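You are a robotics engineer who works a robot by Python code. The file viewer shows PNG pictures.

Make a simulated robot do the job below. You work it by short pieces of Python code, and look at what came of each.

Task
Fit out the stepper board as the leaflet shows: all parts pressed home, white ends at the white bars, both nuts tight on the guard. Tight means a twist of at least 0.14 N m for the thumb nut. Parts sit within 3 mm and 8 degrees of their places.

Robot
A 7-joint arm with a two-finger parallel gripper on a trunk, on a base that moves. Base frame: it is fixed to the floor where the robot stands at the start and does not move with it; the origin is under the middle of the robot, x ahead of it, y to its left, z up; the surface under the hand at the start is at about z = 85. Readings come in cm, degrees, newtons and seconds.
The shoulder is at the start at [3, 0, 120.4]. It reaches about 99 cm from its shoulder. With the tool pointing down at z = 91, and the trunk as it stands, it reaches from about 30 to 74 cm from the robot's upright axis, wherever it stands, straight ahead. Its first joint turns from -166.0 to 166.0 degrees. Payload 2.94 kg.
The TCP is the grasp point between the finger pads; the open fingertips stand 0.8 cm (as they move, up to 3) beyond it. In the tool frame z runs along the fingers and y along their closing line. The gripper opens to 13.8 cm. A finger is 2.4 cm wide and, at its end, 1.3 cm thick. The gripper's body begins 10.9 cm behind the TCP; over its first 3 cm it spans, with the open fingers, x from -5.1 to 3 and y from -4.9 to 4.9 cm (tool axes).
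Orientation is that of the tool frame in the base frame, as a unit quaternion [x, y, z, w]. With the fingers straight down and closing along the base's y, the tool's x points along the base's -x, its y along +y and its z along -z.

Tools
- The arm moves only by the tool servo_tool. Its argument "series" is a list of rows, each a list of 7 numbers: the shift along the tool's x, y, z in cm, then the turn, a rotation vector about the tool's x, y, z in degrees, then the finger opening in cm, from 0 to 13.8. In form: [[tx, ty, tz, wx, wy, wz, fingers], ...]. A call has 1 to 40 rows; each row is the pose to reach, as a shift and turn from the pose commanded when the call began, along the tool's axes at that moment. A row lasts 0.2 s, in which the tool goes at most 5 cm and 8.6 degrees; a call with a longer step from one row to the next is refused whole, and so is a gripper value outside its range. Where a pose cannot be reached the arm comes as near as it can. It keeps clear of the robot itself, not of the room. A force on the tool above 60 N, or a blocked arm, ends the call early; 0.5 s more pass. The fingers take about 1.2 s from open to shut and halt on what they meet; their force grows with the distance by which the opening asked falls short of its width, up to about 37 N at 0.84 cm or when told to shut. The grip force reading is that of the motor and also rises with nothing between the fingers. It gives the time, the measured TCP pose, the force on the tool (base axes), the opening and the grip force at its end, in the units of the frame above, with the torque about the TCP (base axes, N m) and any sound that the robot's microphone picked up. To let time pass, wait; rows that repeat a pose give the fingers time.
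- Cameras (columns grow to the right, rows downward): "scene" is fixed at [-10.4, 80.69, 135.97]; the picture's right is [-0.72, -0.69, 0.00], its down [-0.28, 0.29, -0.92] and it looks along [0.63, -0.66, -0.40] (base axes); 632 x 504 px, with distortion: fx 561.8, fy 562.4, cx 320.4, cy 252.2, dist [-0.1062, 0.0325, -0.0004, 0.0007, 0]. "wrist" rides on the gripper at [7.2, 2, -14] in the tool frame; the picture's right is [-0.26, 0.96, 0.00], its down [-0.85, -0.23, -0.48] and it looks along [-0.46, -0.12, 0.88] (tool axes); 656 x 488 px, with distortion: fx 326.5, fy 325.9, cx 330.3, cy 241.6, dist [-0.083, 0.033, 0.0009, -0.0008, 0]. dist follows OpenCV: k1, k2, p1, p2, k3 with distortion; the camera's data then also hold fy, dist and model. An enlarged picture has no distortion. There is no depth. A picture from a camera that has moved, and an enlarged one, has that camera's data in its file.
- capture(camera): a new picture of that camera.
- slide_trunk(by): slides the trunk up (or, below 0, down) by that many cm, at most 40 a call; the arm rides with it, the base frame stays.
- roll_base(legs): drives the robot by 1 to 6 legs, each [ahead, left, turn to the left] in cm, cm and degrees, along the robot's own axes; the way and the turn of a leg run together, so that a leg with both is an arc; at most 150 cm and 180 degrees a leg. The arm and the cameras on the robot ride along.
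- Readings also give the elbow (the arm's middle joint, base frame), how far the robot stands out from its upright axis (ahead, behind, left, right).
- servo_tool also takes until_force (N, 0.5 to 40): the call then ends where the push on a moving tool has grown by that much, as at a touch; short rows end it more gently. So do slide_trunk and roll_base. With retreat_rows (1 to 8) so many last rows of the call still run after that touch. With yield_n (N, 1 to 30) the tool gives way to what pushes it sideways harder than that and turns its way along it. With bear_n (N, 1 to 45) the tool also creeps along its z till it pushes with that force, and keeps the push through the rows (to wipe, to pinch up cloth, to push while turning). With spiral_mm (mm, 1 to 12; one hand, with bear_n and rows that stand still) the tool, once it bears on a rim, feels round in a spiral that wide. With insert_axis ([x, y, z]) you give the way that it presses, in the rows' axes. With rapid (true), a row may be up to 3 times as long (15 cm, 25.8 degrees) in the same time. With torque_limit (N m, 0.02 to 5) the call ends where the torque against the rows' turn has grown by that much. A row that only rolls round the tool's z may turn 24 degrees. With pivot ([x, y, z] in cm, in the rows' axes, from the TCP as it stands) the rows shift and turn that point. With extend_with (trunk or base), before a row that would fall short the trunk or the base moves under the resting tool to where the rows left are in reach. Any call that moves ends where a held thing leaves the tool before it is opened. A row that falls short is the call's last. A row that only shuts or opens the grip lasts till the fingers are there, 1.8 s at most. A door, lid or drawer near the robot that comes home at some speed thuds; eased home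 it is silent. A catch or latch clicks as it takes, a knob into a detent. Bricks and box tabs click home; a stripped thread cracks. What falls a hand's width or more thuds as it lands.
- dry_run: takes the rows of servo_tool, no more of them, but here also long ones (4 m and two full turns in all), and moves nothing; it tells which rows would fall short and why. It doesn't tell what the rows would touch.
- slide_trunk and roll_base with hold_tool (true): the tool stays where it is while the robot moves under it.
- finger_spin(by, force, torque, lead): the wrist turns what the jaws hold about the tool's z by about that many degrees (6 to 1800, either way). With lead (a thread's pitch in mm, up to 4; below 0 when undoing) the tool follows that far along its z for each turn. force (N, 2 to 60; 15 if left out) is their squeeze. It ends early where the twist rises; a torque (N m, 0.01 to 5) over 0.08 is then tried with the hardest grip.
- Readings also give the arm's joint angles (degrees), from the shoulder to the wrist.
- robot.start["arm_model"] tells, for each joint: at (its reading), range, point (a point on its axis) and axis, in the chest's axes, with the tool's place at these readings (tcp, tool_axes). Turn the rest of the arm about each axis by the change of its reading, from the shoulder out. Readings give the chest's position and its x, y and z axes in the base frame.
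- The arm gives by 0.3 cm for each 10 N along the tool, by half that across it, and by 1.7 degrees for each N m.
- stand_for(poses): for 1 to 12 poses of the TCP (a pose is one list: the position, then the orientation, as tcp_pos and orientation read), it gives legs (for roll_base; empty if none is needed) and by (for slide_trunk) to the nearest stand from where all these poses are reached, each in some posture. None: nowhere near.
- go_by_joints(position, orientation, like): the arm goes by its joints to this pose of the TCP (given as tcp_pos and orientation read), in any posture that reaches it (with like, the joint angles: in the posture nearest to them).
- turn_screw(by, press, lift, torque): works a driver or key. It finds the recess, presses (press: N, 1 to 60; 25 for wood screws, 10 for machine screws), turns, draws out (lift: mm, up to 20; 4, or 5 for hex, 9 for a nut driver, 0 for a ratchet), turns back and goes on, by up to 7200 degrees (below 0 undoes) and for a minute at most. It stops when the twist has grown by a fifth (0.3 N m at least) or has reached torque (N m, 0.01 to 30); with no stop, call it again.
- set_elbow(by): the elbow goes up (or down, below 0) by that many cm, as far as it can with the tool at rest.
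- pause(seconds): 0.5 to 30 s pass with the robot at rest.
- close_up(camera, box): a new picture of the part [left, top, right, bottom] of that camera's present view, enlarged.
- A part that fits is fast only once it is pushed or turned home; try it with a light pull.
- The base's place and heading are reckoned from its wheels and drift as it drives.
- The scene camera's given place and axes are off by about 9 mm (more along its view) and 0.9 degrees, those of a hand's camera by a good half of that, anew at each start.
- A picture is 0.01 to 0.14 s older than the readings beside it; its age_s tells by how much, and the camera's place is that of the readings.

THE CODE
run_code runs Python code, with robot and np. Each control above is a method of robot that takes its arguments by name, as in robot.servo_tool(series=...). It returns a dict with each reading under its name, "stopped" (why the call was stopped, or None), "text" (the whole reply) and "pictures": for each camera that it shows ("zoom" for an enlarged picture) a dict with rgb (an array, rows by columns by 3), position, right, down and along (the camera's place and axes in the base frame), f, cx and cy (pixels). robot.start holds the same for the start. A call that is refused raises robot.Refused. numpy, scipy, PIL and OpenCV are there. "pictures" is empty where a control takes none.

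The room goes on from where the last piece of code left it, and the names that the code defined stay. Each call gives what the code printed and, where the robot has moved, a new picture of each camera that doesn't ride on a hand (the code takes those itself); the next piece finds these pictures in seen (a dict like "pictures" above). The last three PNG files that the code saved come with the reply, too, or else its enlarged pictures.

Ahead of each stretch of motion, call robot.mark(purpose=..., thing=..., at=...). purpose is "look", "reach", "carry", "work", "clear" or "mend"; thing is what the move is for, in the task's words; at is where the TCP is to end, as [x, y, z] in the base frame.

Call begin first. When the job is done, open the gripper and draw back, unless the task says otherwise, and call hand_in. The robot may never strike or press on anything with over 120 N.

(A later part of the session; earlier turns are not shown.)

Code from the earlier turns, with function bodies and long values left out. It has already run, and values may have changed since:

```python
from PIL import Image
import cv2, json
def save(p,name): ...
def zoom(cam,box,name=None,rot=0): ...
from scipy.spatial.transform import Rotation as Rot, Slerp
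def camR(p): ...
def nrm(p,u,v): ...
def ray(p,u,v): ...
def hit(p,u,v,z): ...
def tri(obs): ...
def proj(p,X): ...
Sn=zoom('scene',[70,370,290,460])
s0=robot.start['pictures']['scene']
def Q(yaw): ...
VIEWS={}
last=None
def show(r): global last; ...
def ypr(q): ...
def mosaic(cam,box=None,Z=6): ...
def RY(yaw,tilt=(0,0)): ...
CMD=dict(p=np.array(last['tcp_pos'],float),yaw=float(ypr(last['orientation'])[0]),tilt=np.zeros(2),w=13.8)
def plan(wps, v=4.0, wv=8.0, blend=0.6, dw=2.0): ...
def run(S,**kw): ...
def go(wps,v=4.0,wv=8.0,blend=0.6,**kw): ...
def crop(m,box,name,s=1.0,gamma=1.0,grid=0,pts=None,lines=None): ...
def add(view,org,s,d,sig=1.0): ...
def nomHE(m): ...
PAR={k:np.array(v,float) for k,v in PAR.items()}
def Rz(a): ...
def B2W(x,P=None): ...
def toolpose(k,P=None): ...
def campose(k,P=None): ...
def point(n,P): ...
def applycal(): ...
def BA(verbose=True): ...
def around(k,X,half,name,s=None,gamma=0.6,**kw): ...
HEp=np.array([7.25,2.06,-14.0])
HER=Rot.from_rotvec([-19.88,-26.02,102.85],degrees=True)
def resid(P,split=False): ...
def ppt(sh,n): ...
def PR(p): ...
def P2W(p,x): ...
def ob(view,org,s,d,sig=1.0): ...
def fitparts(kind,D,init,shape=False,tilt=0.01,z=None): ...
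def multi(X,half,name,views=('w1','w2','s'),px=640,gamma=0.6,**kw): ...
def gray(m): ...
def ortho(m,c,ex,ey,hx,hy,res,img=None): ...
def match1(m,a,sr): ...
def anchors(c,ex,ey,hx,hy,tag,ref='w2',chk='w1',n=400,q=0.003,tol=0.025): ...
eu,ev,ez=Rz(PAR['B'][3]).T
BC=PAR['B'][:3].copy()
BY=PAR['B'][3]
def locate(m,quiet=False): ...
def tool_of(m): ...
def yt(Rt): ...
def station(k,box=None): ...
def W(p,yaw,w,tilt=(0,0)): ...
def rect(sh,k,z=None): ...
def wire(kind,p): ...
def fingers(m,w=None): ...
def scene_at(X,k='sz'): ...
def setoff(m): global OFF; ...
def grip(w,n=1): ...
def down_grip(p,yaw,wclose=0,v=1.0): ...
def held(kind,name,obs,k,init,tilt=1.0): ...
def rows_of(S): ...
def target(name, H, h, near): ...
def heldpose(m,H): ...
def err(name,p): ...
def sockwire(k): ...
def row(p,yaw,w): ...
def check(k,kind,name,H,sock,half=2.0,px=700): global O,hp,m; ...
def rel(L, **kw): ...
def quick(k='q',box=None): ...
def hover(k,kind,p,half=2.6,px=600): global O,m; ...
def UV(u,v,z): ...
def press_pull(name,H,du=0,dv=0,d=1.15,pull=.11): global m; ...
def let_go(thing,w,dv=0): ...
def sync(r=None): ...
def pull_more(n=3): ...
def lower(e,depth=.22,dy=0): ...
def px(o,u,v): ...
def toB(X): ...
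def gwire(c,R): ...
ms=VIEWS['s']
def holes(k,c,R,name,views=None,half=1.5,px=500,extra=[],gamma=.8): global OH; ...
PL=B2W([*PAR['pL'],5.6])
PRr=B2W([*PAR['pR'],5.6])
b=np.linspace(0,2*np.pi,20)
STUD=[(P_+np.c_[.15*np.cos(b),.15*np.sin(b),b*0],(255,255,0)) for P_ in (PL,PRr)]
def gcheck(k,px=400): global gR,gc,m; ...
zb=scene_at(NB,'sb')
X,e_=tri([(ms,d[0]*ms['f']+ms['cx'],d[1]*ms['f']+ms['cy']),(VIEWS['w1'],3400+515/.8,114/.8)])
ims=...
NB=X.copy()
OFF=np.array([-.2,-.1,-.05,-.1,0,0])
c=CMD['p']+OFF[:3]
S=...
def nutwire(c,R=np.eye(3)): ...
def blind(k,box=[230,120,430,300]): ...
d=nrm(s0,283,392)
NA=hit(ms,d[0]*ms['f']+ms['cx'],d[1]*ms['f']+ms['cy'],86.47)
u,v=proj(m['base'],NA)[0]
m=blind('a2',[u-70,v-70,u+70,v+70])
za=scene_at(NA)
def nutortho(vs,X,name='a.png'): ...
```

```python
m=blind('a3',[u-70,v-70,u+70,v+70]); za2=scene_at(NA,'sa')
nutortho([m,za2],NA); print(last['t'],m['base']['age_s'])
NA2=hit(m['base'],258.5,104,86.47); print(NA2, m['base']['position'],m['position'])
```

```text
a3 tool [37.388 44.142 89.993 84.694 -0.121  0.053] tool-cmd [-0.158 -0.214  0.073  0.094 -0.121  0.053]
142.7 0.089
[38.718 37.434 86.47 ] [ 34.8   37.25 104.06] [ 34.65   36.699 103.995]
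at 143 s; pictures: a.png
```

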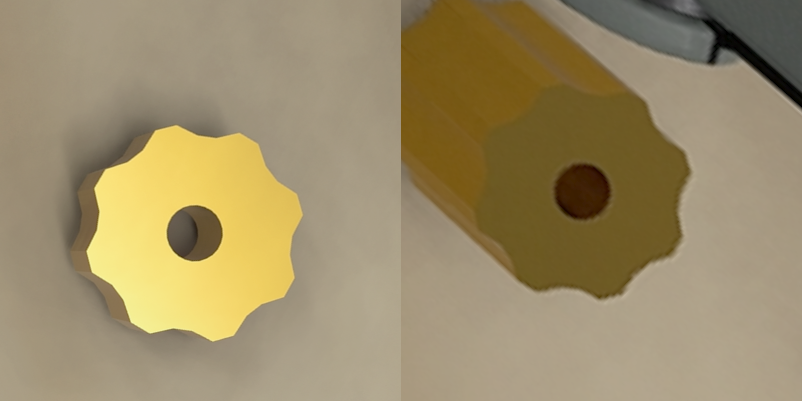

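```python
pxA3=proj(m,NA+[-.05,-.33,0])[0]; pxS=proj(za2,NA+[-.19,.09,0])[0]
NA=NA+[-.07,-.28,0]; OFF=np.array([-.18,-.13,0,0,0,0])
robot.mark(purpose='reach',thing='first thumb nut',at=[float(x) for x in NA+[0,0,1.62]])
r=go([W(NA+[0,0,3.15],83,3.4)],v=2.0)
m=blind('a4'); za=scene_at(NA+[0,0,1])
O=multi(NA+[0,0,.3],2.6,'a.png',views=('a4','sz'),px=600,gamma=.6,lines=nutwire(NA)+fingers(m)); nutortho([m],NA,'b.png')
```

```text
t 144.6 stop None pos [38.6, 37.18, 89.69] ypr [82.78 -0.08  0.09] F [-0.7, 0.6, -0.3] T [-0.01, 0.02, -0.03] w 3.49 ff 0.1 j [-35.3, 37.2, 14.9, 119.2, -20.6, 25.9, -16.8]
    ["joints allow a turn about the tool's z of: [260.0, -190.0]"]
a4 tool [38.553 37.07  89.666 82.756  0.088  0.033] tool-cmd [-0.17   0.072  0.046 -0.244  0.088  0.033]
at 145 s; pictures: scene, a.png, b.png
```

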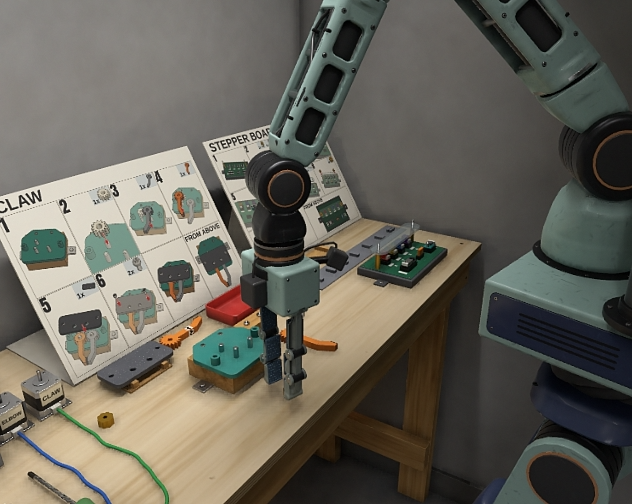

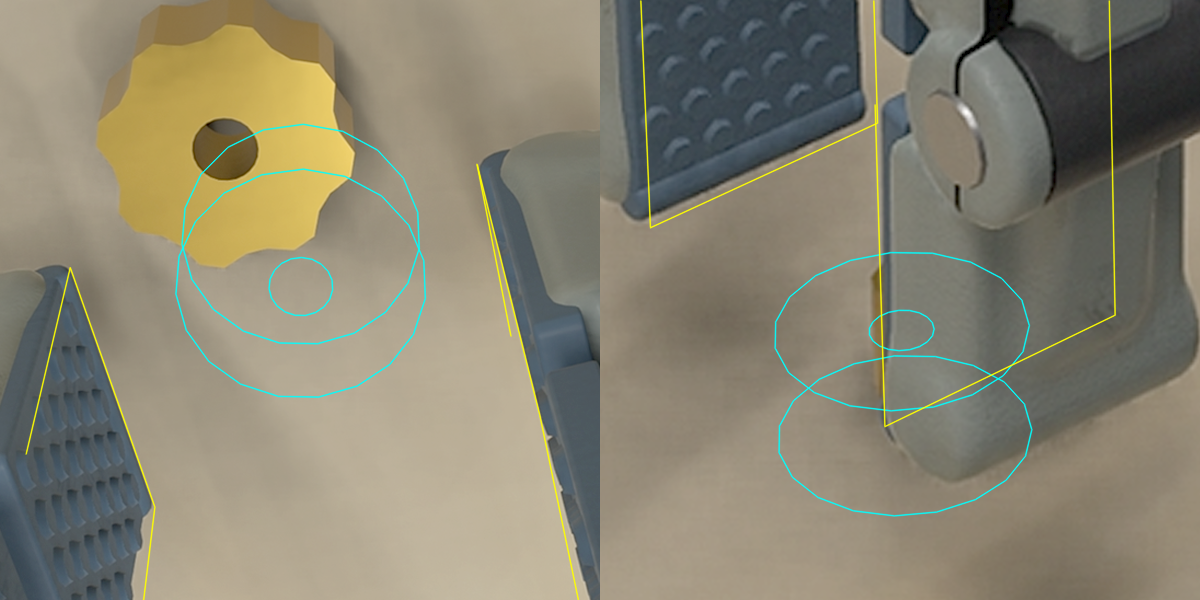

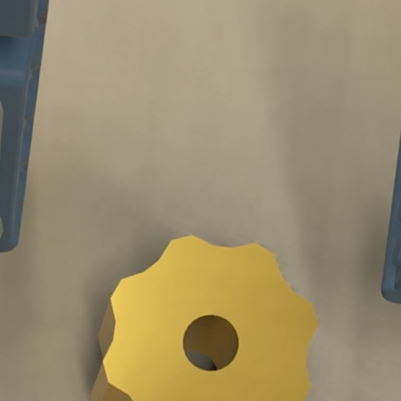

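```python
NA=NA+[.11,-1.43,0]
r=robot.pause(seconds=1.0); show(r)
m=blind('a5'); nutortho([m],NA,'b.png'); print(NA)
```

```text
t 145.6 stop None pos [38.58, 37.18, 89.69] ypr [82.78 -0.08  0.09] F [-0.4, -0.3, 0.2] T [-0.03, 0.01, 0.0] w 3.49 ff 0.1 j [-35.4, 37.3, 14.8, 119.1, -20.6, 25.9, -16.7]
a5 tool [38.537 37.072 89.667 82.757  0.055  0.037] tool-cmd [-0.186  0.074  0.047 -0.243  0.055  0.037]
[38.653 35.438 86.47 ]
at 146 s; pictures: scene, b.png
```

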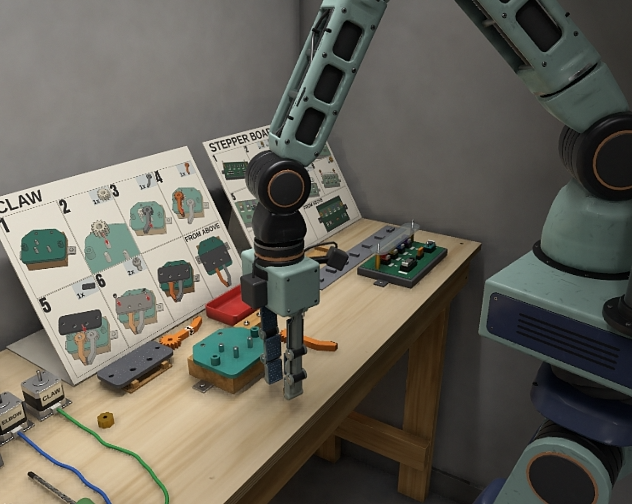

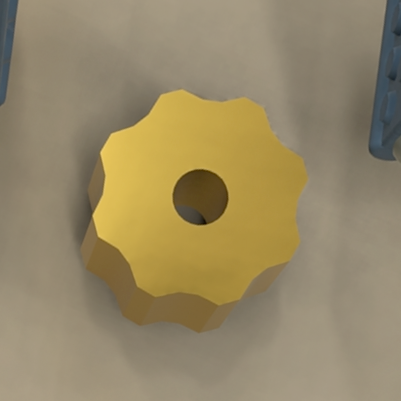

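```python
NA=NA+[0,.03,0]; OFF=np.array([-.18,0,0,-.2,0,0])
robot.mark(purpose='reach',thing='first thumb nut',at=[float(x) for x in NA+[0,0,1.62]])
r=go([W(NA+[0,0,2.9],81.9,3.4),W(NA+[0,0,1.64],81.9,3.4)],v=.5,until_force=3)
m=blind('a6'); nutortho([m],NA,'b.png'); print(m['tool'][:3]-NA)
```

```text
t 147.7 stop None pos [38.66, 35.52, 88.15] ypr [81.81 -0.08  0.09] F [1.0, 1.0, -0.4] T [0.05, -0.04, 0.0] w 3.49 ff 0.1 j [-35.0, 38.5, 13.2, 121.1, -21.6, 22.5, -16.3]
    ["joints allow a turn about the tool's z of: [260.0, -190.0]"]
a6 tool [38.609 35.449 88.105 81.839  0.094  0.06 ] tool-cmd [-0.224 -0.019 -0.005 -0.261  0.094  0.06 ]
[-0.044 -0.019  1.635]
at 148 s; pictures: scene, b.png
```

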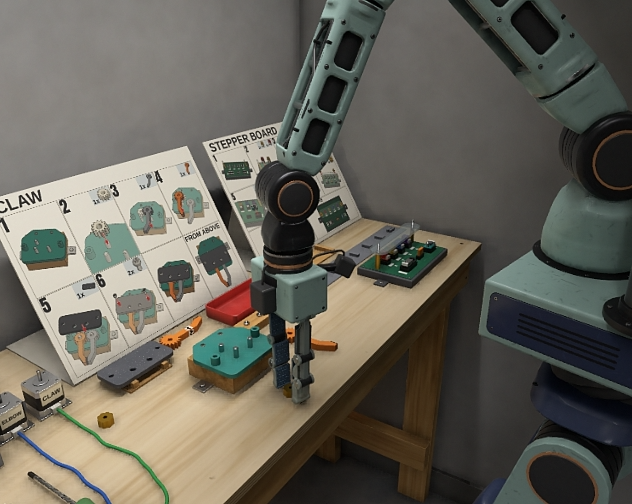

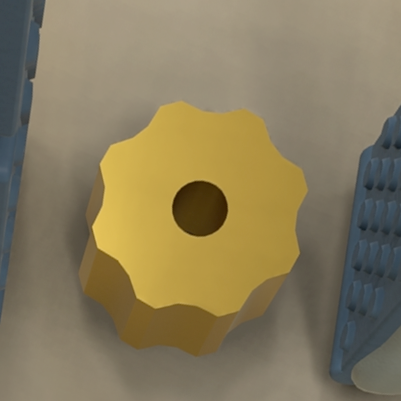

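```python
r=grip(0.8); assert 1.9<r['width']<2.3
PRr=PRr+eu*.03-ev*.03
HN=np.array([.04,0,1.635])   # nut's top centre in the tool
yaw=78; p=PRr+[0,0,1.1+.45]-RY(yaw).apply(HN)
robot.mark(purpose='carry',thing='first thumb nut',at=[float(x) for x in p-[0,0,.6]])
OFF=np.array([-.2,0,-.02,-.15,0,0]); c=CMD['p']+OFF[:3]
S=plan([W(c+[0,0,4],81.9,.8),W(c+[3,-9,10.3],81,.8),W([p[0],p[1],98.6],yaw,.8),W(p,yaw,.8)],v=3.4,blend=.7)
print(len(S),robot.dry_run(series=rows_of(S))['text']); r=run(S)
def ncheck(k,P_,px=600,half=1.9):
    global m,O,nc
    m=station(k); pt,Rt=tool_of(m); nc=pt+Rt@HN; e=(pt+Rt@(HN+[0,0,1.1])-P_)@Rz(BY); print('nut bottom - stud top',e); scene_at(nc)
    O=multi(nc-[0,0,.7],half,'a.png',views=(k,'sz'),px=px,gamma=.6,lines=nutwire(nc)+STUD); return e
e=ncheck('a7',PRr,px=700)
```

```text
t 148.4 stop None pos [38.65, 35.52, 88.15] ypr [81.81 -0.08  0.09] F [0.7, -0.1, 0.1] T [0.02, 0.01, -0.02] w 2.19 ff 37.4 j [-35.1, 38.5, 13.2, 121.1, -21.6, 22.5, -16.2]
    ['mean force: [0.27, -0.08, -0.2]', "joints allow a turn about the tool's z of: [260.0, -190.0]"]
22 every row is in reach
t 153.2 stop None pos [57.51, -20.51, 96.08] ypr [77.98  0.    0.  ] F [-0.2, -0.9, -0.2] T [-0.01, -0.02, 0.0] w 2.19 ff 36.8 j [37.7, 41.9, 11.1, 92.6, -10.1, 46.5, -100.2]
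    ["joints allow a turn about the tool's z of: [320.0, -100.0]"]
located {'board': 59, 'mat': 1, 'leaf': 21} of 88 med 0.48
a7 tool [ 57.555 -20.672  96.053  77.839   0.239  -0.074] 
   tool-cmd [-0.274 -0.087 -0.029 -0.311  0.239 -0.074] 
   tool-read [-0.01  -0.173 -0.008 -0.13   0.152 -0.068]
nut bottom - stud top [-0.084 -0.06   0.441]
at 153 s; pictures: scene, a.png
```

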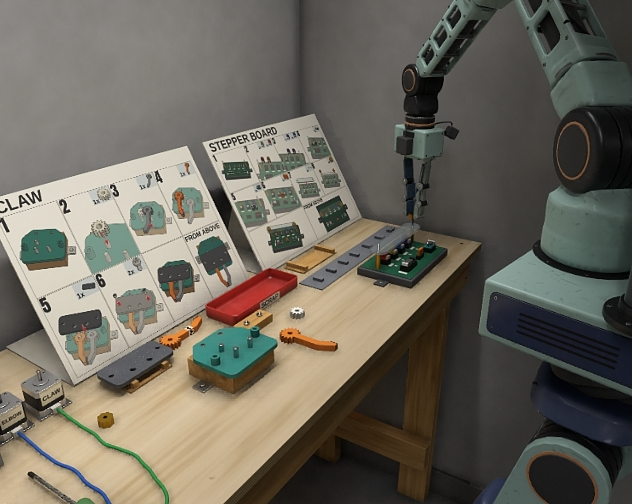

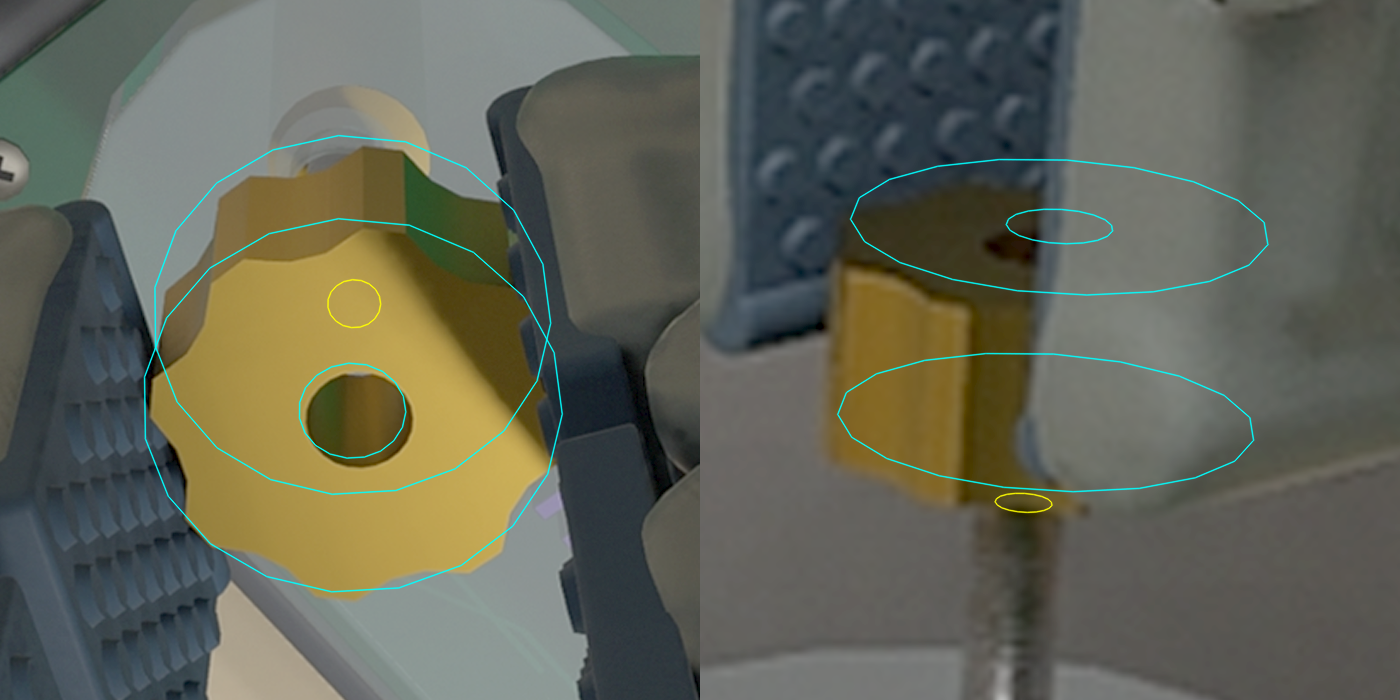

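```python
X,e_=tri([px(O['a7'],359,420),px(O['sz'],1044,245)]); pt,Rt=tool_of(m); HN=Rt.T@(X-pt); print(HN,e_)
sh=hit(*px(O['a7'],350.5,160),BC[2]+3.62); print('shoulder - stud model',(sh-PRr)@Rz(BY))
e=(pt+Rt@(HN+[0,0,1.1])-PRr)@Rz(BY); print(e)
```

```text
[-0.061  0.014  1.719] [0.004, 0.004]
shoulder - stud model [-0.045 -0.01  -1.98 ]
[-0.056  0.039  0.358]
at 153 s; pictures: none, as the robot has not moved
```

```python
PRr=PRr-eu*.03
r=rel([(.02,-.07,-z) for z in np.arange(.1,1.15,.1)],until_force=4)
e=ncheck('a8',PRr,px=450)
```

```text
t 155.8 stop None pos [57.71, -20.63, 95.08] ypr [77.98 -0.07  0.09] F [-1.1, -1.8, 0.2] T [-0.04, 0.02, 0.0] w 2.19 ff 37.1 j [37.4, 43.1, 10.9, 92.5, -10.4, 45.4, -99.8]
    ["joints allow a turn about the tool's z of: [320.0, -100.0]"]
located {'board': 60, 'mat': 1, 'leaf': 14} of 81 med 0.48
a8 tool [ 57.598 -20.661  94.96   77.848   0.155  -0.039] 
   tool-cmd [-0.264 -0.012 -0.021 -0.302  0.155 -0.039] 
   tool-read [-0.072 -0.105 -0.032 -0.146  0.04  -0.1  ]
nut bottom - stud top [ 0.015  0.037 -0.735]
at 156 s; pictures: scene, a.png
```

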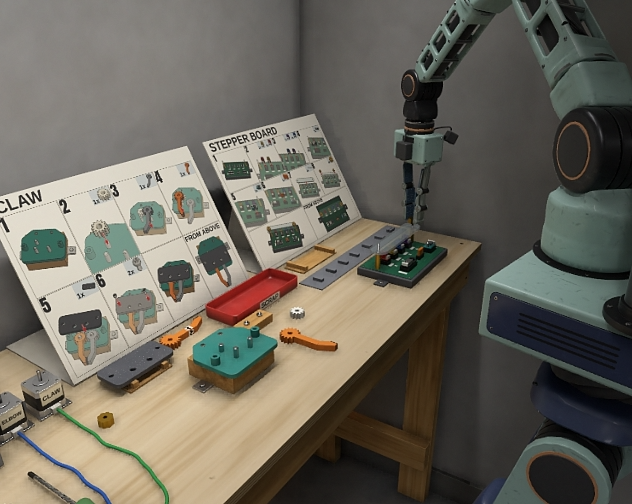

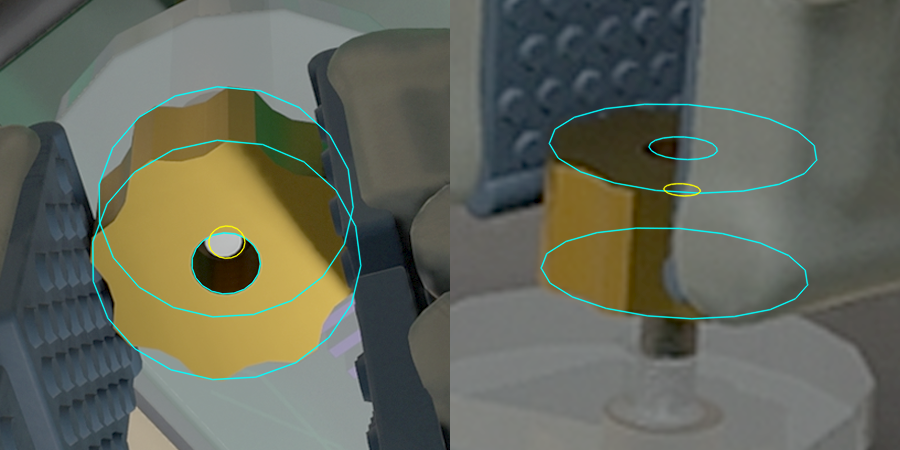

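```python
r=rel([(-.02,-.03,-z) for z in np.arange(.07,.72,.07)],until_force=3)
e=ncheck('a9',PRr,px=400)
```

```text
t 158.1 stop stopped in row 9: the force on the tool changed by as much as was asked; the commanded pose now lies on the row's line, as far along as the tool got pos [57.68, -20.68, 94.78] ypr [77.98  0.    0.  ] F [-0.1, -0.8, 0.1] T [-0.01, -0.06, 0.0] w 2.19 ff 37.0 j [37.6, 43.4, 10.9, 92.6, -10.4, 45.0, -100.0]
    ["joints allow a turn about the tool's z of: [320.0, -100.0]", "stopped in row 9: the force on the tool changed by as much as was asked; the commanded pose now lies on the row's line, as far along as the tool got"]
   (z taken from the reading; xy diff [ 0.168 -0.003] )
located {'board': 59, 'mat': 2, 'leaf': 14} of 82 med 0.49
a9 tool [ 57.589 -20.718  94.669  77.869   0.183  -0.122] 
   tool-cmd [-0.259 -0.035 -0.131 -0.281  0.183 -0.122] 
   tool-read [-0.101 -0.074 -0.074 -0.158  0.174 -0.089]
nut bottom - stud top [-0.    -0.016 -1.026]
at 158 s; pictures: scene, a.png
```

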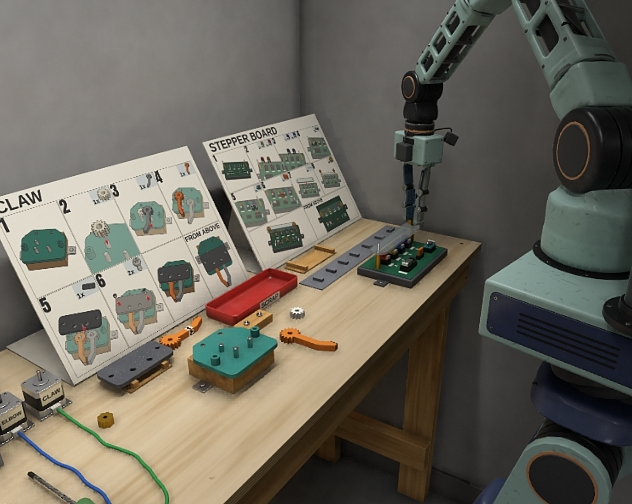

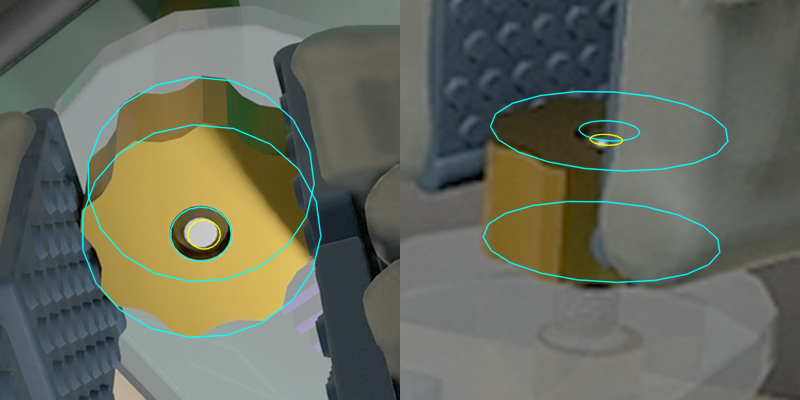

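```python
robot.mark(purpose='work',thing='first thumb nut',at=[57.6,-20.7,94.35])
def spin(**kw):
    r=robot.finger_spin(**kw); show(r)
    print([l for l in r['text'].split('\n') if l.split(':')[0] not in ('t','tcp_pos','orientation','wrist_force','ft_torque','width','finger_force','joint angles','elbow','trunk travel left (down, up)','robot x, y, heading','stands out','chest position','chest axes')])
    y=yt(Rot.from_quat(r['orientation']).as_matrix()); CMD['yaw']=float(y[0])+.1; CMD['w']=r['width']; CMD['p'][2]=r['tcp_pos'][2]; return r
def nutz(k,P_,z0,px=500):
    global m,O
    m=station(k); scene_at(P_); c=P_+[0,0,z0]
    O=multi(P_-[0,0,.7],1.9,'a.png',views=(k,'sz'),px=px,gamma=.6,lines=nutwire(c)+STUD)
r=spin(by=360,lead=0.8,torque=0.2)
nutz('a10',PRr,.074)
```

```text
t 169.6 stop None pos [57.76, -20.52, 94.67] ypr [-102.18   -0.03   -0.32] F [0.2, 0.0, -0.2] T [0.0, 0.0, 0.01] w 3.23 ff 0.0 j [9.9, 46.6, -28.3, 92.4, 27.4, 48.3, 53.1]
['mean force: [-0.05, 0.34, -0.24]', 'fingers rolled: 360.0', 'strokes: 3']
located {'board': 43, 'mat': 1} of 54 med 1.48
a10 tool [ 57.643 -20.637  94.572 257.818   0.035   0.529] 
   tool-cmd [-0.206  0.046 -0.098 -0.103  0.035  0.529] 
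   tool-read [ 0.04  -0.146 -0.107 -0.05  -0.035  0.138]
at 170 s; pictures: scene, a.png
```

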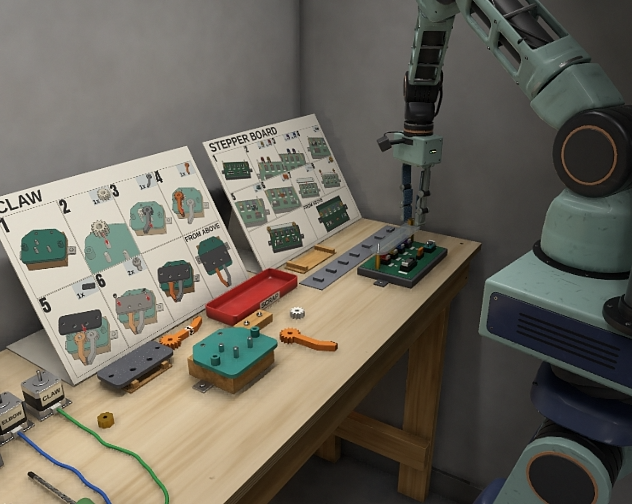

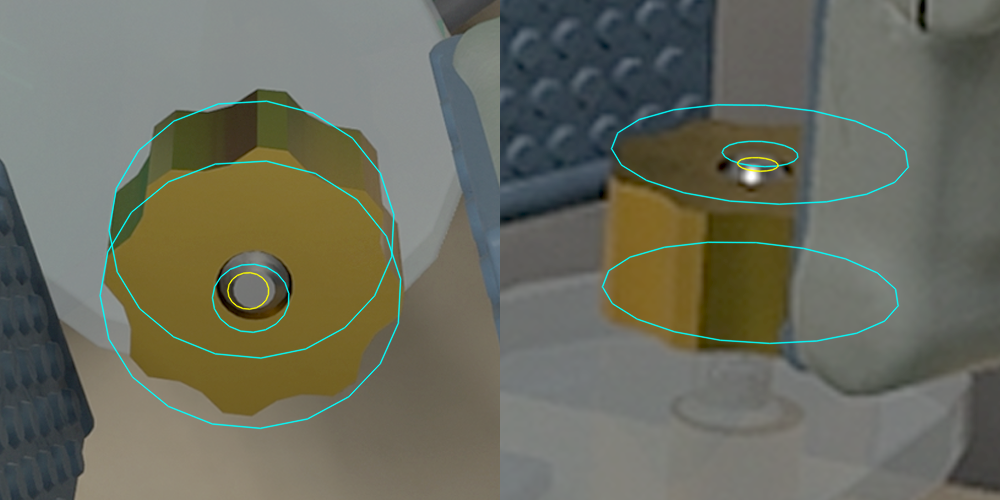

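```python
CMD['yaw']-=360
r=spin(by=1080,lead=1.2,torque=0.2)
nutz('a11',PRr,-.28)
```

```text
t 210.9 stop None pos [57.77, -20.68, 94.41] ypr [-102.5     0.02   -0.57] F [0.8, -0.2, 0.0] T [0.01, -0.01, 0.05] w 3.23 ff 0.1 j [13.5, 45.9, -23.0, 91.9, 22.3, 47.4, 57.0]
['mean force: [-0.15, 0.18, -0.07]', 'fingers rolled: 1080.0', 'strokes: 8']
located {'board': 45, 'mat': 3} of 57 med 1.36
a11 tool [  57.632  -20.663   94.31  -102.475    0.174    0.696] 
   tool-cmd [-0.217  0.02  -0.1   -0.073  0.174  0.696] 
   tool-read [-0.01  -0.113 -0.057 -0.014 -0.016  0.102]
at 211 s; pictures: scene, a.png
```

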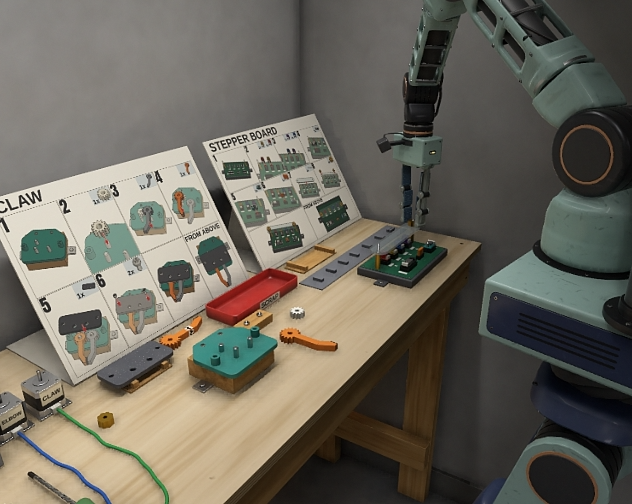

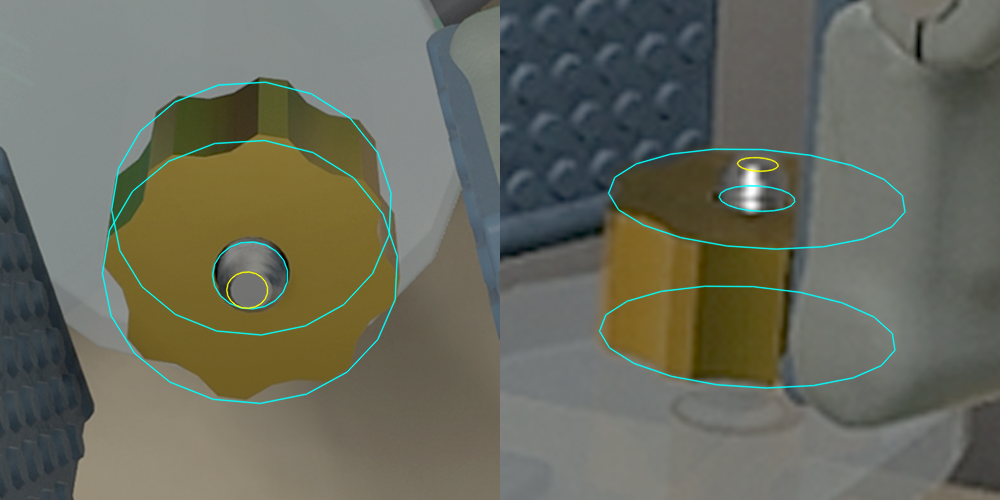

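```python
r=spin(by=720,lead=0.8,torque=0.2)
nutz('a12',PRr,-.35)
```

```text
t 216.9 stop the twist at the wrist rose to the torque asked for pos [57.76, -20.65, 94.4] ypr [-111.44    0.     -0.41] F [0.1, 0.1, 0.4] T [0.02, -0.01, -0.03] w 3.23 ff 0.1 j [12.0, 46.3, -25.0, 92.1, 24.3, 47.6, 64.6]
['mean force: [0.2, 0.41, 0.04]', 'fingers rolled: 2.0', 'strokes: 2', 'stopped: the twist at the wrist rose to the torque asked for']
located {'board': 46, 'mat': 3} of 55 med 1.43
a12 tool [  57.624  -20.631   94.31  -111.444    0.07     0.585] 
   tool-cmd [-0.224  0.052 -0.09  -0.1    0.07   0.585] 
   tool-read [-0.033 -0.078 -0.01  -0.058 -0.067  0.127]
at 217 s; pictures: scene, a.png
```

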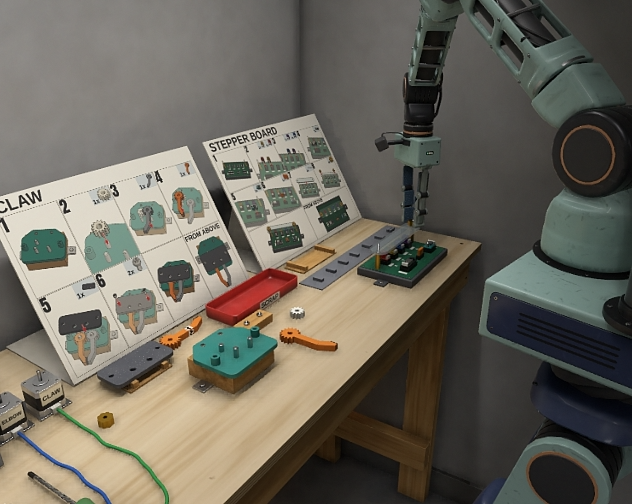

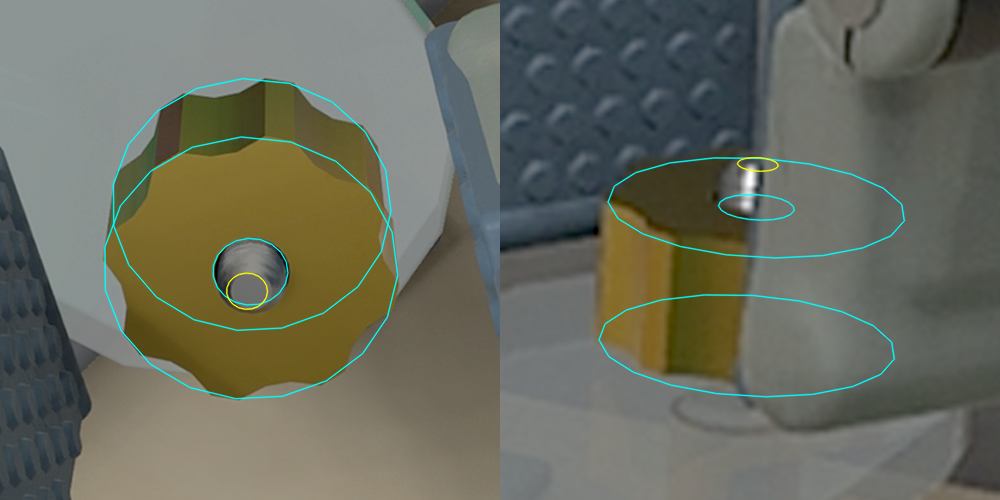

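```python
def twist(a):
    r=rel([(0,0,0,.8,-a*.5),(0,0,0,.8,-a),(0,0,0,.8,-a)]); return r
r=grip(.8)
r=twist(1.5)
```

```text
t 217.7 stop None pos [57.77, -20.65, 94.4] ypr [-111.44    0.     -0.41] F [-0.4, 1.2, -0.6] T [-0.07, 0.02, 0.01] w 2.16 ff 36.9 j [12.0, 46.3, -25.1, 92.1, 24.3, 47.6, 64.6]
    ['mean force: [-0.03, -0.12, 0.0]', "joints allow a turn about the tool's z of: [130.0, -290.0]"]
t 218.4 stop None pos [57.77, -20.65, 94.39] ypr [-112.59    0.     -0.41] F [-0.2, 0.3, 0.4] T [0.04, -0.02, 0.21] w 2.16 ff 36.7 j [11.9, 46.4, -25.3, 92.1, 24.5, 47.7, 65.5]
    ["joints allow a turn about the tool's z of: [130.0, -300.0]"]
at 218 s; pictures: scene
```

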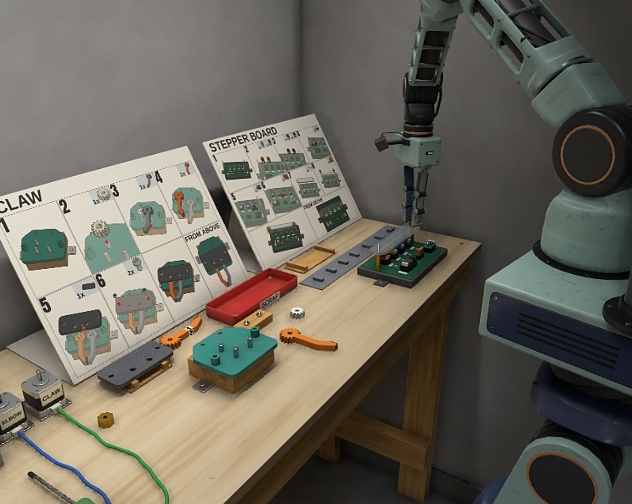

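```python
robot.mark(purpose='clear',thing='first thumb nut',at=[57.6,-20.7,98.5])
r=grip(3.2)
OFF=np.array([-.18,-.1,-.03,-.1,0,0]); c=CMD['p']+OFF[:3]; y0=CMD['yaw']
robot.mark(purpose='reach',thing='second thumb nut',at=[float(x) for x in NB+[0,0,1.68]])
S=plan([W(c+[0,0,3.6],y0,3.2),W(c+[-.5,5,5],y0+14,3.2),W(NB+[-.3,-4,12.5],64,3.2),W(NB+[0,0,8],67.5,3.2),W(NB+[0,0,3.4],67.5,3.2)],v=3.2,blend=.7)
print(len(S),robot.dry_run(series=rows_of(S))['text']); r=run(S)
m=blind('c1'); zb=scene_at(NB+[0,0,1])
O=multi(NB+[0,0,.3],3.6,'a.png',views=('c1','sz'),px=550,gamma=.6,lines=nutwire(NB)+fingers(m)); nutortho([m],NB,'b.png')
```

```text
t 219.0 stop None pos [57.77, -20.64, 94.4] ypr [-113.     -0.03   -0.57] F [0.1, 0.4, 0.1] T [0.0, 0.02, 0.02] w 3.17 ff 0.1 j [11.8, 46.4, -25.4, 92.1, 24.7, 47.7, 66.0]
    ['mean force: [-0.03, -0.21, -0.05]', "joints allow a turn about the tool's z of: [130.0, -300.0]"]
31 every row is in reach
t 225.6 stop None pos [51.68, 58.26, 90.13] ypr [67.73  0.22  0.7 ] F [0.0, -0.3, 0.2] T [0.0, -0.01, -0.02] w 3.17 ff 0.1 j [-44.3, 67.8, 16.8, 52.6, -16.9, 61.9, -8.6]
    ["joints allow a turn about the tool's z of: [200.0, -180.0]"]
c1 tool [51.689 58.198 90.009 67.702  0.071  0.685] tool-cmd [-0.149  0.183  0.104  0.102  0.071  0.685]
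at 226 s; pictures: scene, a.png, b.png
```

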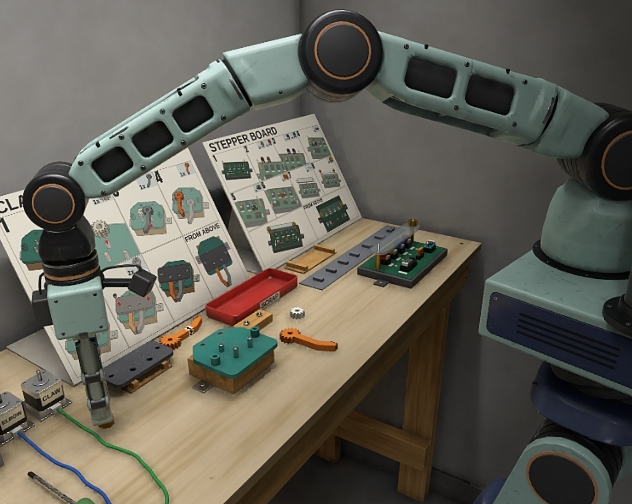

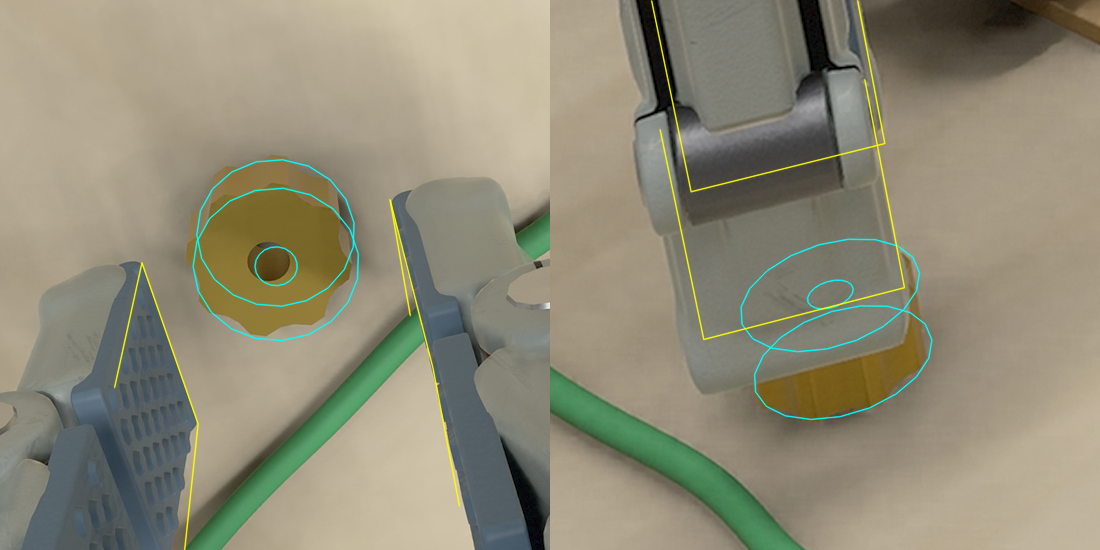

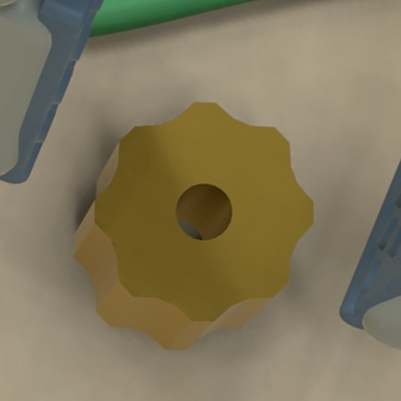

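```python
NB2=NB+[.04,-.12,0]; Xc=np.r_[NB2[:2],85.6]
def foot(yaw,w=3.2): return [Xc+RY(yaw).apply(np.array([[1.2,s*w/2,0],[1.2,s*(w/2+1.35),0],[-1.2,s*(w/2+1.35),0],[-1.2,s*w/2,0],[1.2,s*w/2,0]])) for s in(1,-1)]
ims=[]
for z in (m,VIEWS['w1']):
    im=ortho(z,Xc,np.array([1.,0,0]),np.array([0,-1.,0]),225,225,.02,z['rgb']).copy()
    for yw,col in((67.5,(255,0,0)),(97,(0,255,255))):
        for F_ in foot(yw): cv2.polylines(im,[np.int32(((F_-Xc)[:,:2]*[1,-1]/.02+225))],False,col,1)
    ims.append(im)
Image.fromarray(np.hstack(ims)).save('a.png')
```

```text
at 226 s; pictures: a.png
```

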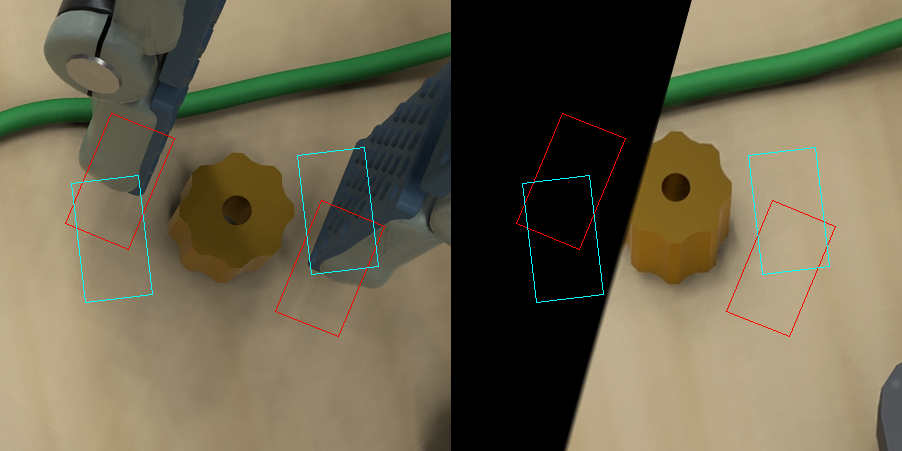

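```python
CMD['tilt']=np.array([.07,.62]); OFF=np.array([-.16,.12,.05,0,0,0]); NB2=NB2+[.035,.05,-.06]
r=go([W(NB2+[0,0,2.7],88,3.2),W(NB2+[0,0,1.7],90,3.2)],v=.5,wv=7,until_force=3)
m=blind('c2'); nutortho([m],NB2,'b.png'); print(m['tool'][:3]-NB2)
```

```text
t 227.4 stop None pos [51.76, 57.87, 88.29] ypr [89.84  0.16 -0.  ] F [-0.6, -0.3, 0.1] T [0.03, -0.02, -0.02] w 3.17 ff 0.0 j [-42.7, 69.2, 20.0, 53.9, -21.6, 60.1, -28.4]
    ["joints allow a turn about the tool's z of: [230.0, -160.0]"]
c2 tool [51.697 57.767 88.25  89.856 -0.177  0.091] tool-cmd [-0.196  0.043  0.185 -0.144 -0.177  0.091]
[-0.036 -0.077  1.835]
at 227 s; pictures: scene, b.png
```

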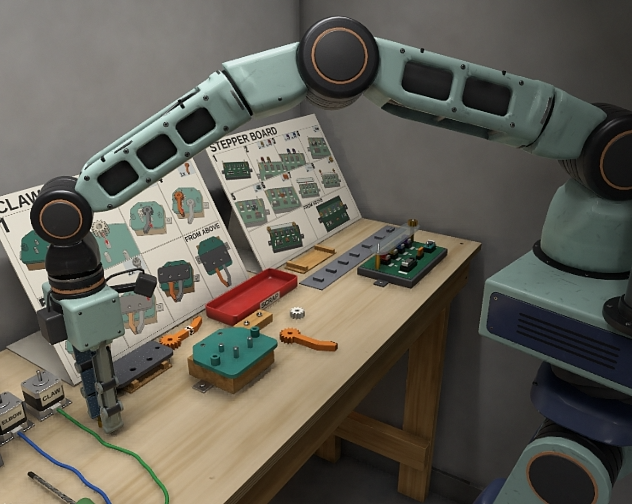

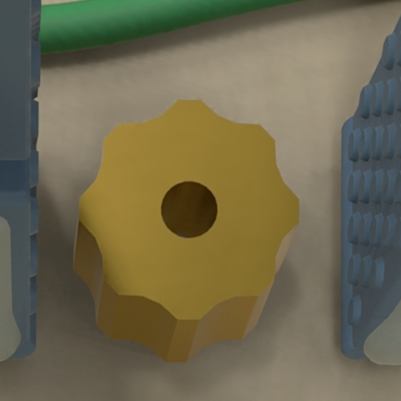

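```python
r=rel([(-.04,0,-.1),(-.04,0,-.1,.8)]); assert 1.9<r['width']<2.3
HN=np.array([0,0.014,1.74])
yaw=80; p=PL+[0,0,1.1+.4]-RY(yaw).apply(HN)
robot.mark(purpose='carry',thing='second thumb nut',at=[float(x) for x in p-[0,0,1.4]])
OFF=np.array([-.24,0.03,.06,-.15,0,0]); c=CMD['p']+OFF[:3]
S=plan([W(c+[0,0,5],90,.8),W(c+[0,-7,10.8],89,.8),W([p[0],p[1],99],yaw,.8),W(p,yaw,.8)],v=3.4,blend=.7)
print(len(S),robot.dry_run(series=rows_of(S))['text']); r=run(S)
e=ncheck('c3',PL,px=700)
```

```text
t 228.2 stop None pos [51.77, 57.85, 88.27] ypr [89.84  0.16 -0.  ] F [-0.2, 0.7, 0.2] T [0.01, -0.01, 0.0] w 2.21 ff 37.2 j [-42.7, 69.3, 20.0, 53.9, -21.6, 60.0, -28.4]
    ["joints allow a turn about the tool's z of: [230.0, -160.0]"]
24 every row is in reach
t 233.4 stop None pos [54.22, -3.63, 96.19] ypr [80.02  0.22 -0.26] F [0.0, -0.7, -1.6] T [-0.02, -0.01, -0.02] w 2.21 ff 36.8 j [26.1, 31.6, 16.3, 113.6, -14.7, 36.4, -80.2]
    ["joints allow a turn about the tool's z of: [320.0, -130.0]"]
located {'board': 43, 'mat': 1, 'leaf': 30} of 78 med 0.25
c3 tool [54.25  -3.765 96.093 80.11  -0.186 -0.259] 
   tool-cmd [-0.205  0.018  0.037 -0.04  -0.186 -0.259] 
   tool-read [-0.014 -0.133 -0.053  0.031  0.095  0.008]
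nut bottom - stud top [ 0.043 -0.03   0.377]
at 233 s; pictures: scene, a.png
```

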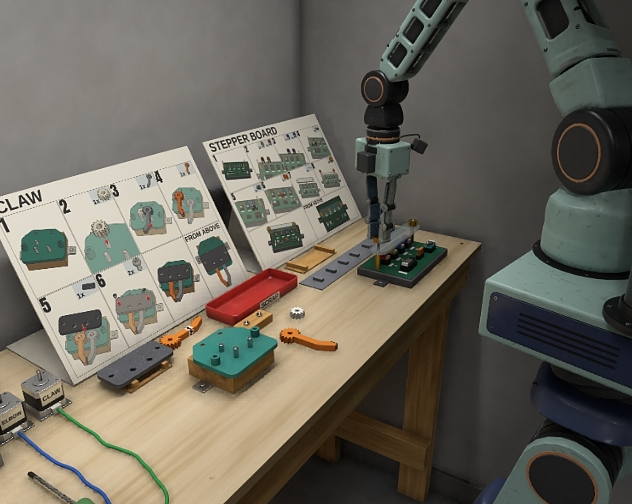

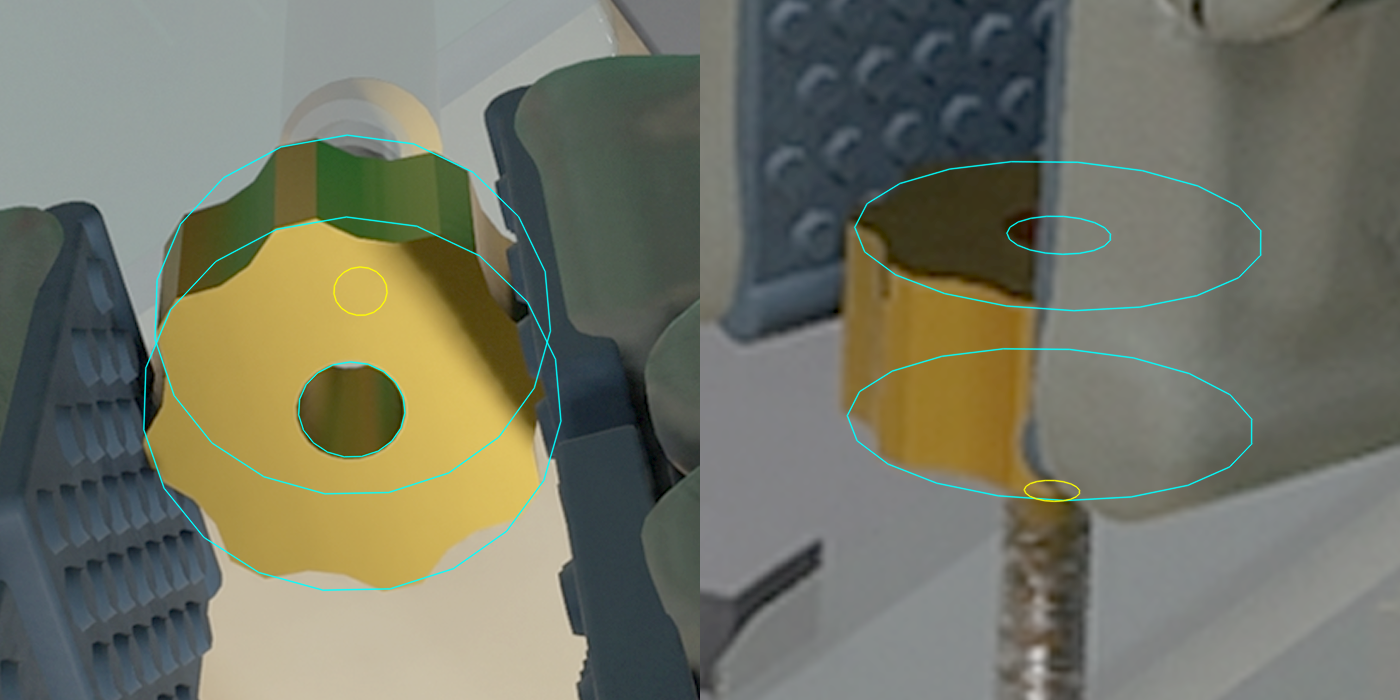

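```python
CMD['tilt']=np.array([-.15,-.1])
S=[np.r_[CMD['p']-eu*.04+ev*.02-ez*z,CMD['yaw'],.8,0,0] for z in (.15,.3,.42,.54,.7,.9,1.1,1.25,1.35,1.45,1.55,1.65,1.75)]
r=run(S,until_force=3.5)
e=ncheck('c4',PL,px=400)
```

```text
t 236.3 stop stopped in row 12: the force on the tool changed by as much as was asked; the commanded pose now lies on the row's line, as far along as the tool got pos [54.3, -3.62, 94.74] ypr [80.1  -0.09 -0.07] F [2.2, -1.2, 0.2] T [-0.07, -0.05, -0.02] w 2.21 ff 36.5 j [25.7, 33.4, 15.9, 113.6, -15.2, 35.0, -79.8]
    ["joints allow a turn about the tool's z of: [320.0, -130.0]", "stopped in row 12: the force on the tool changed by as much as was asked; the commanded pose now lies on the row's line, as far along as the tool got"]
   (z taken from the reading; xy diff [ 0.112 -0.151] )
located {'board': 38, 'mat': 1, 'leaf': 28} of 72 med 0.3
c4 tool [54.2   -3.738 94.653 80.087  0.031 -0.09 ] 
   tool-cmd [-0.211  0.033 -0.107 -0.063  0.031 -0.09 ] 
   tool-read [-0.076 -0.166 -0.066 -0.032 -0.015 -0.083]
nut bottom - stud top [-0.007  0.018 -1.063]
at 236 s; pictures: scene, a.png
```

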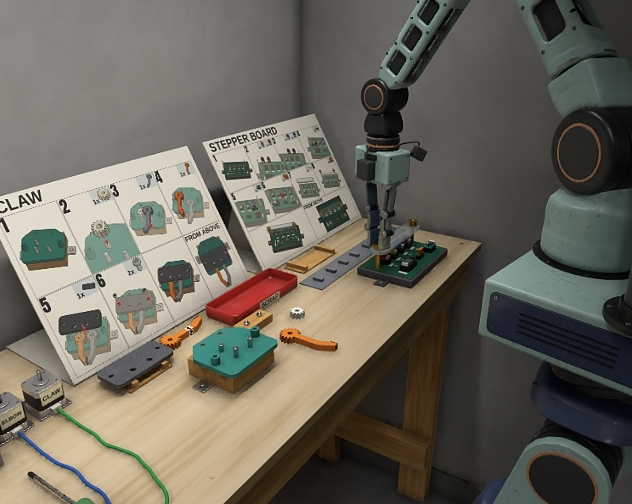

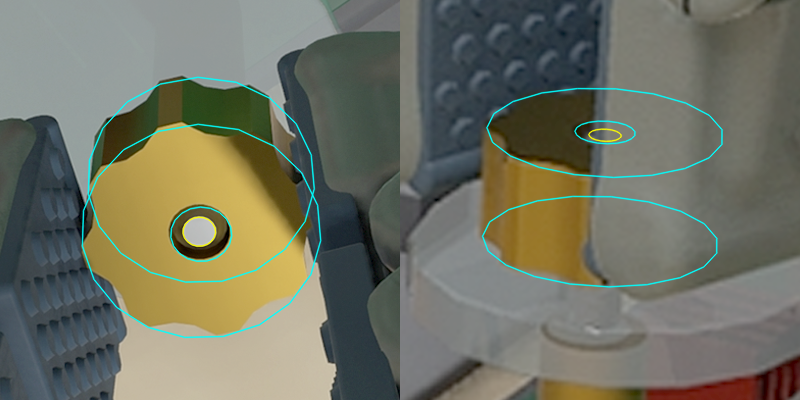

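```python
robot.mark(purpose='work',thing='second thumb nut',at=[54.2,-3.75,94.33])
CMD['yaw']=-10
r=spin(by=1800,lead=0.8,torque=0.2)
nutz('c5',PL,-.29)
```

```text
t 290.9 stop the twist at the wrist rose to the torque asked for pos [54.26, -3.73, 94.2] ypr [-44.92   0.64  -0.26] F [0.7, 0.5, -0.8] T [0.01, 0.01, 0.0] w 3.36 ff 0.1 j [3.4, 33.9, -11.3, 112.9, 11.2, 34.9, 22.8]
['mean force: [0.21, 0.37, 0.06]', 'fingers rolled: 1442.0', 'strokes: 10', 'stopped: the twist at the wrist rose to the torque asked for']
located {'board': 20, 'sock': 1, 'mat': 7, 'leaf': 25} of 55 med 0.18
c5 tool [ 54.229  -3.779  94.165 -44.861   0.232   0.708] 
   tool-cmd [-0.183 -0.008 -0.035 -0.037  0.232  0.708] 
   tool-read [ 0.042 -0.082 -0.055 -0.02   0.011  0.075]
at 291 s; pictures: scene, a.png
```

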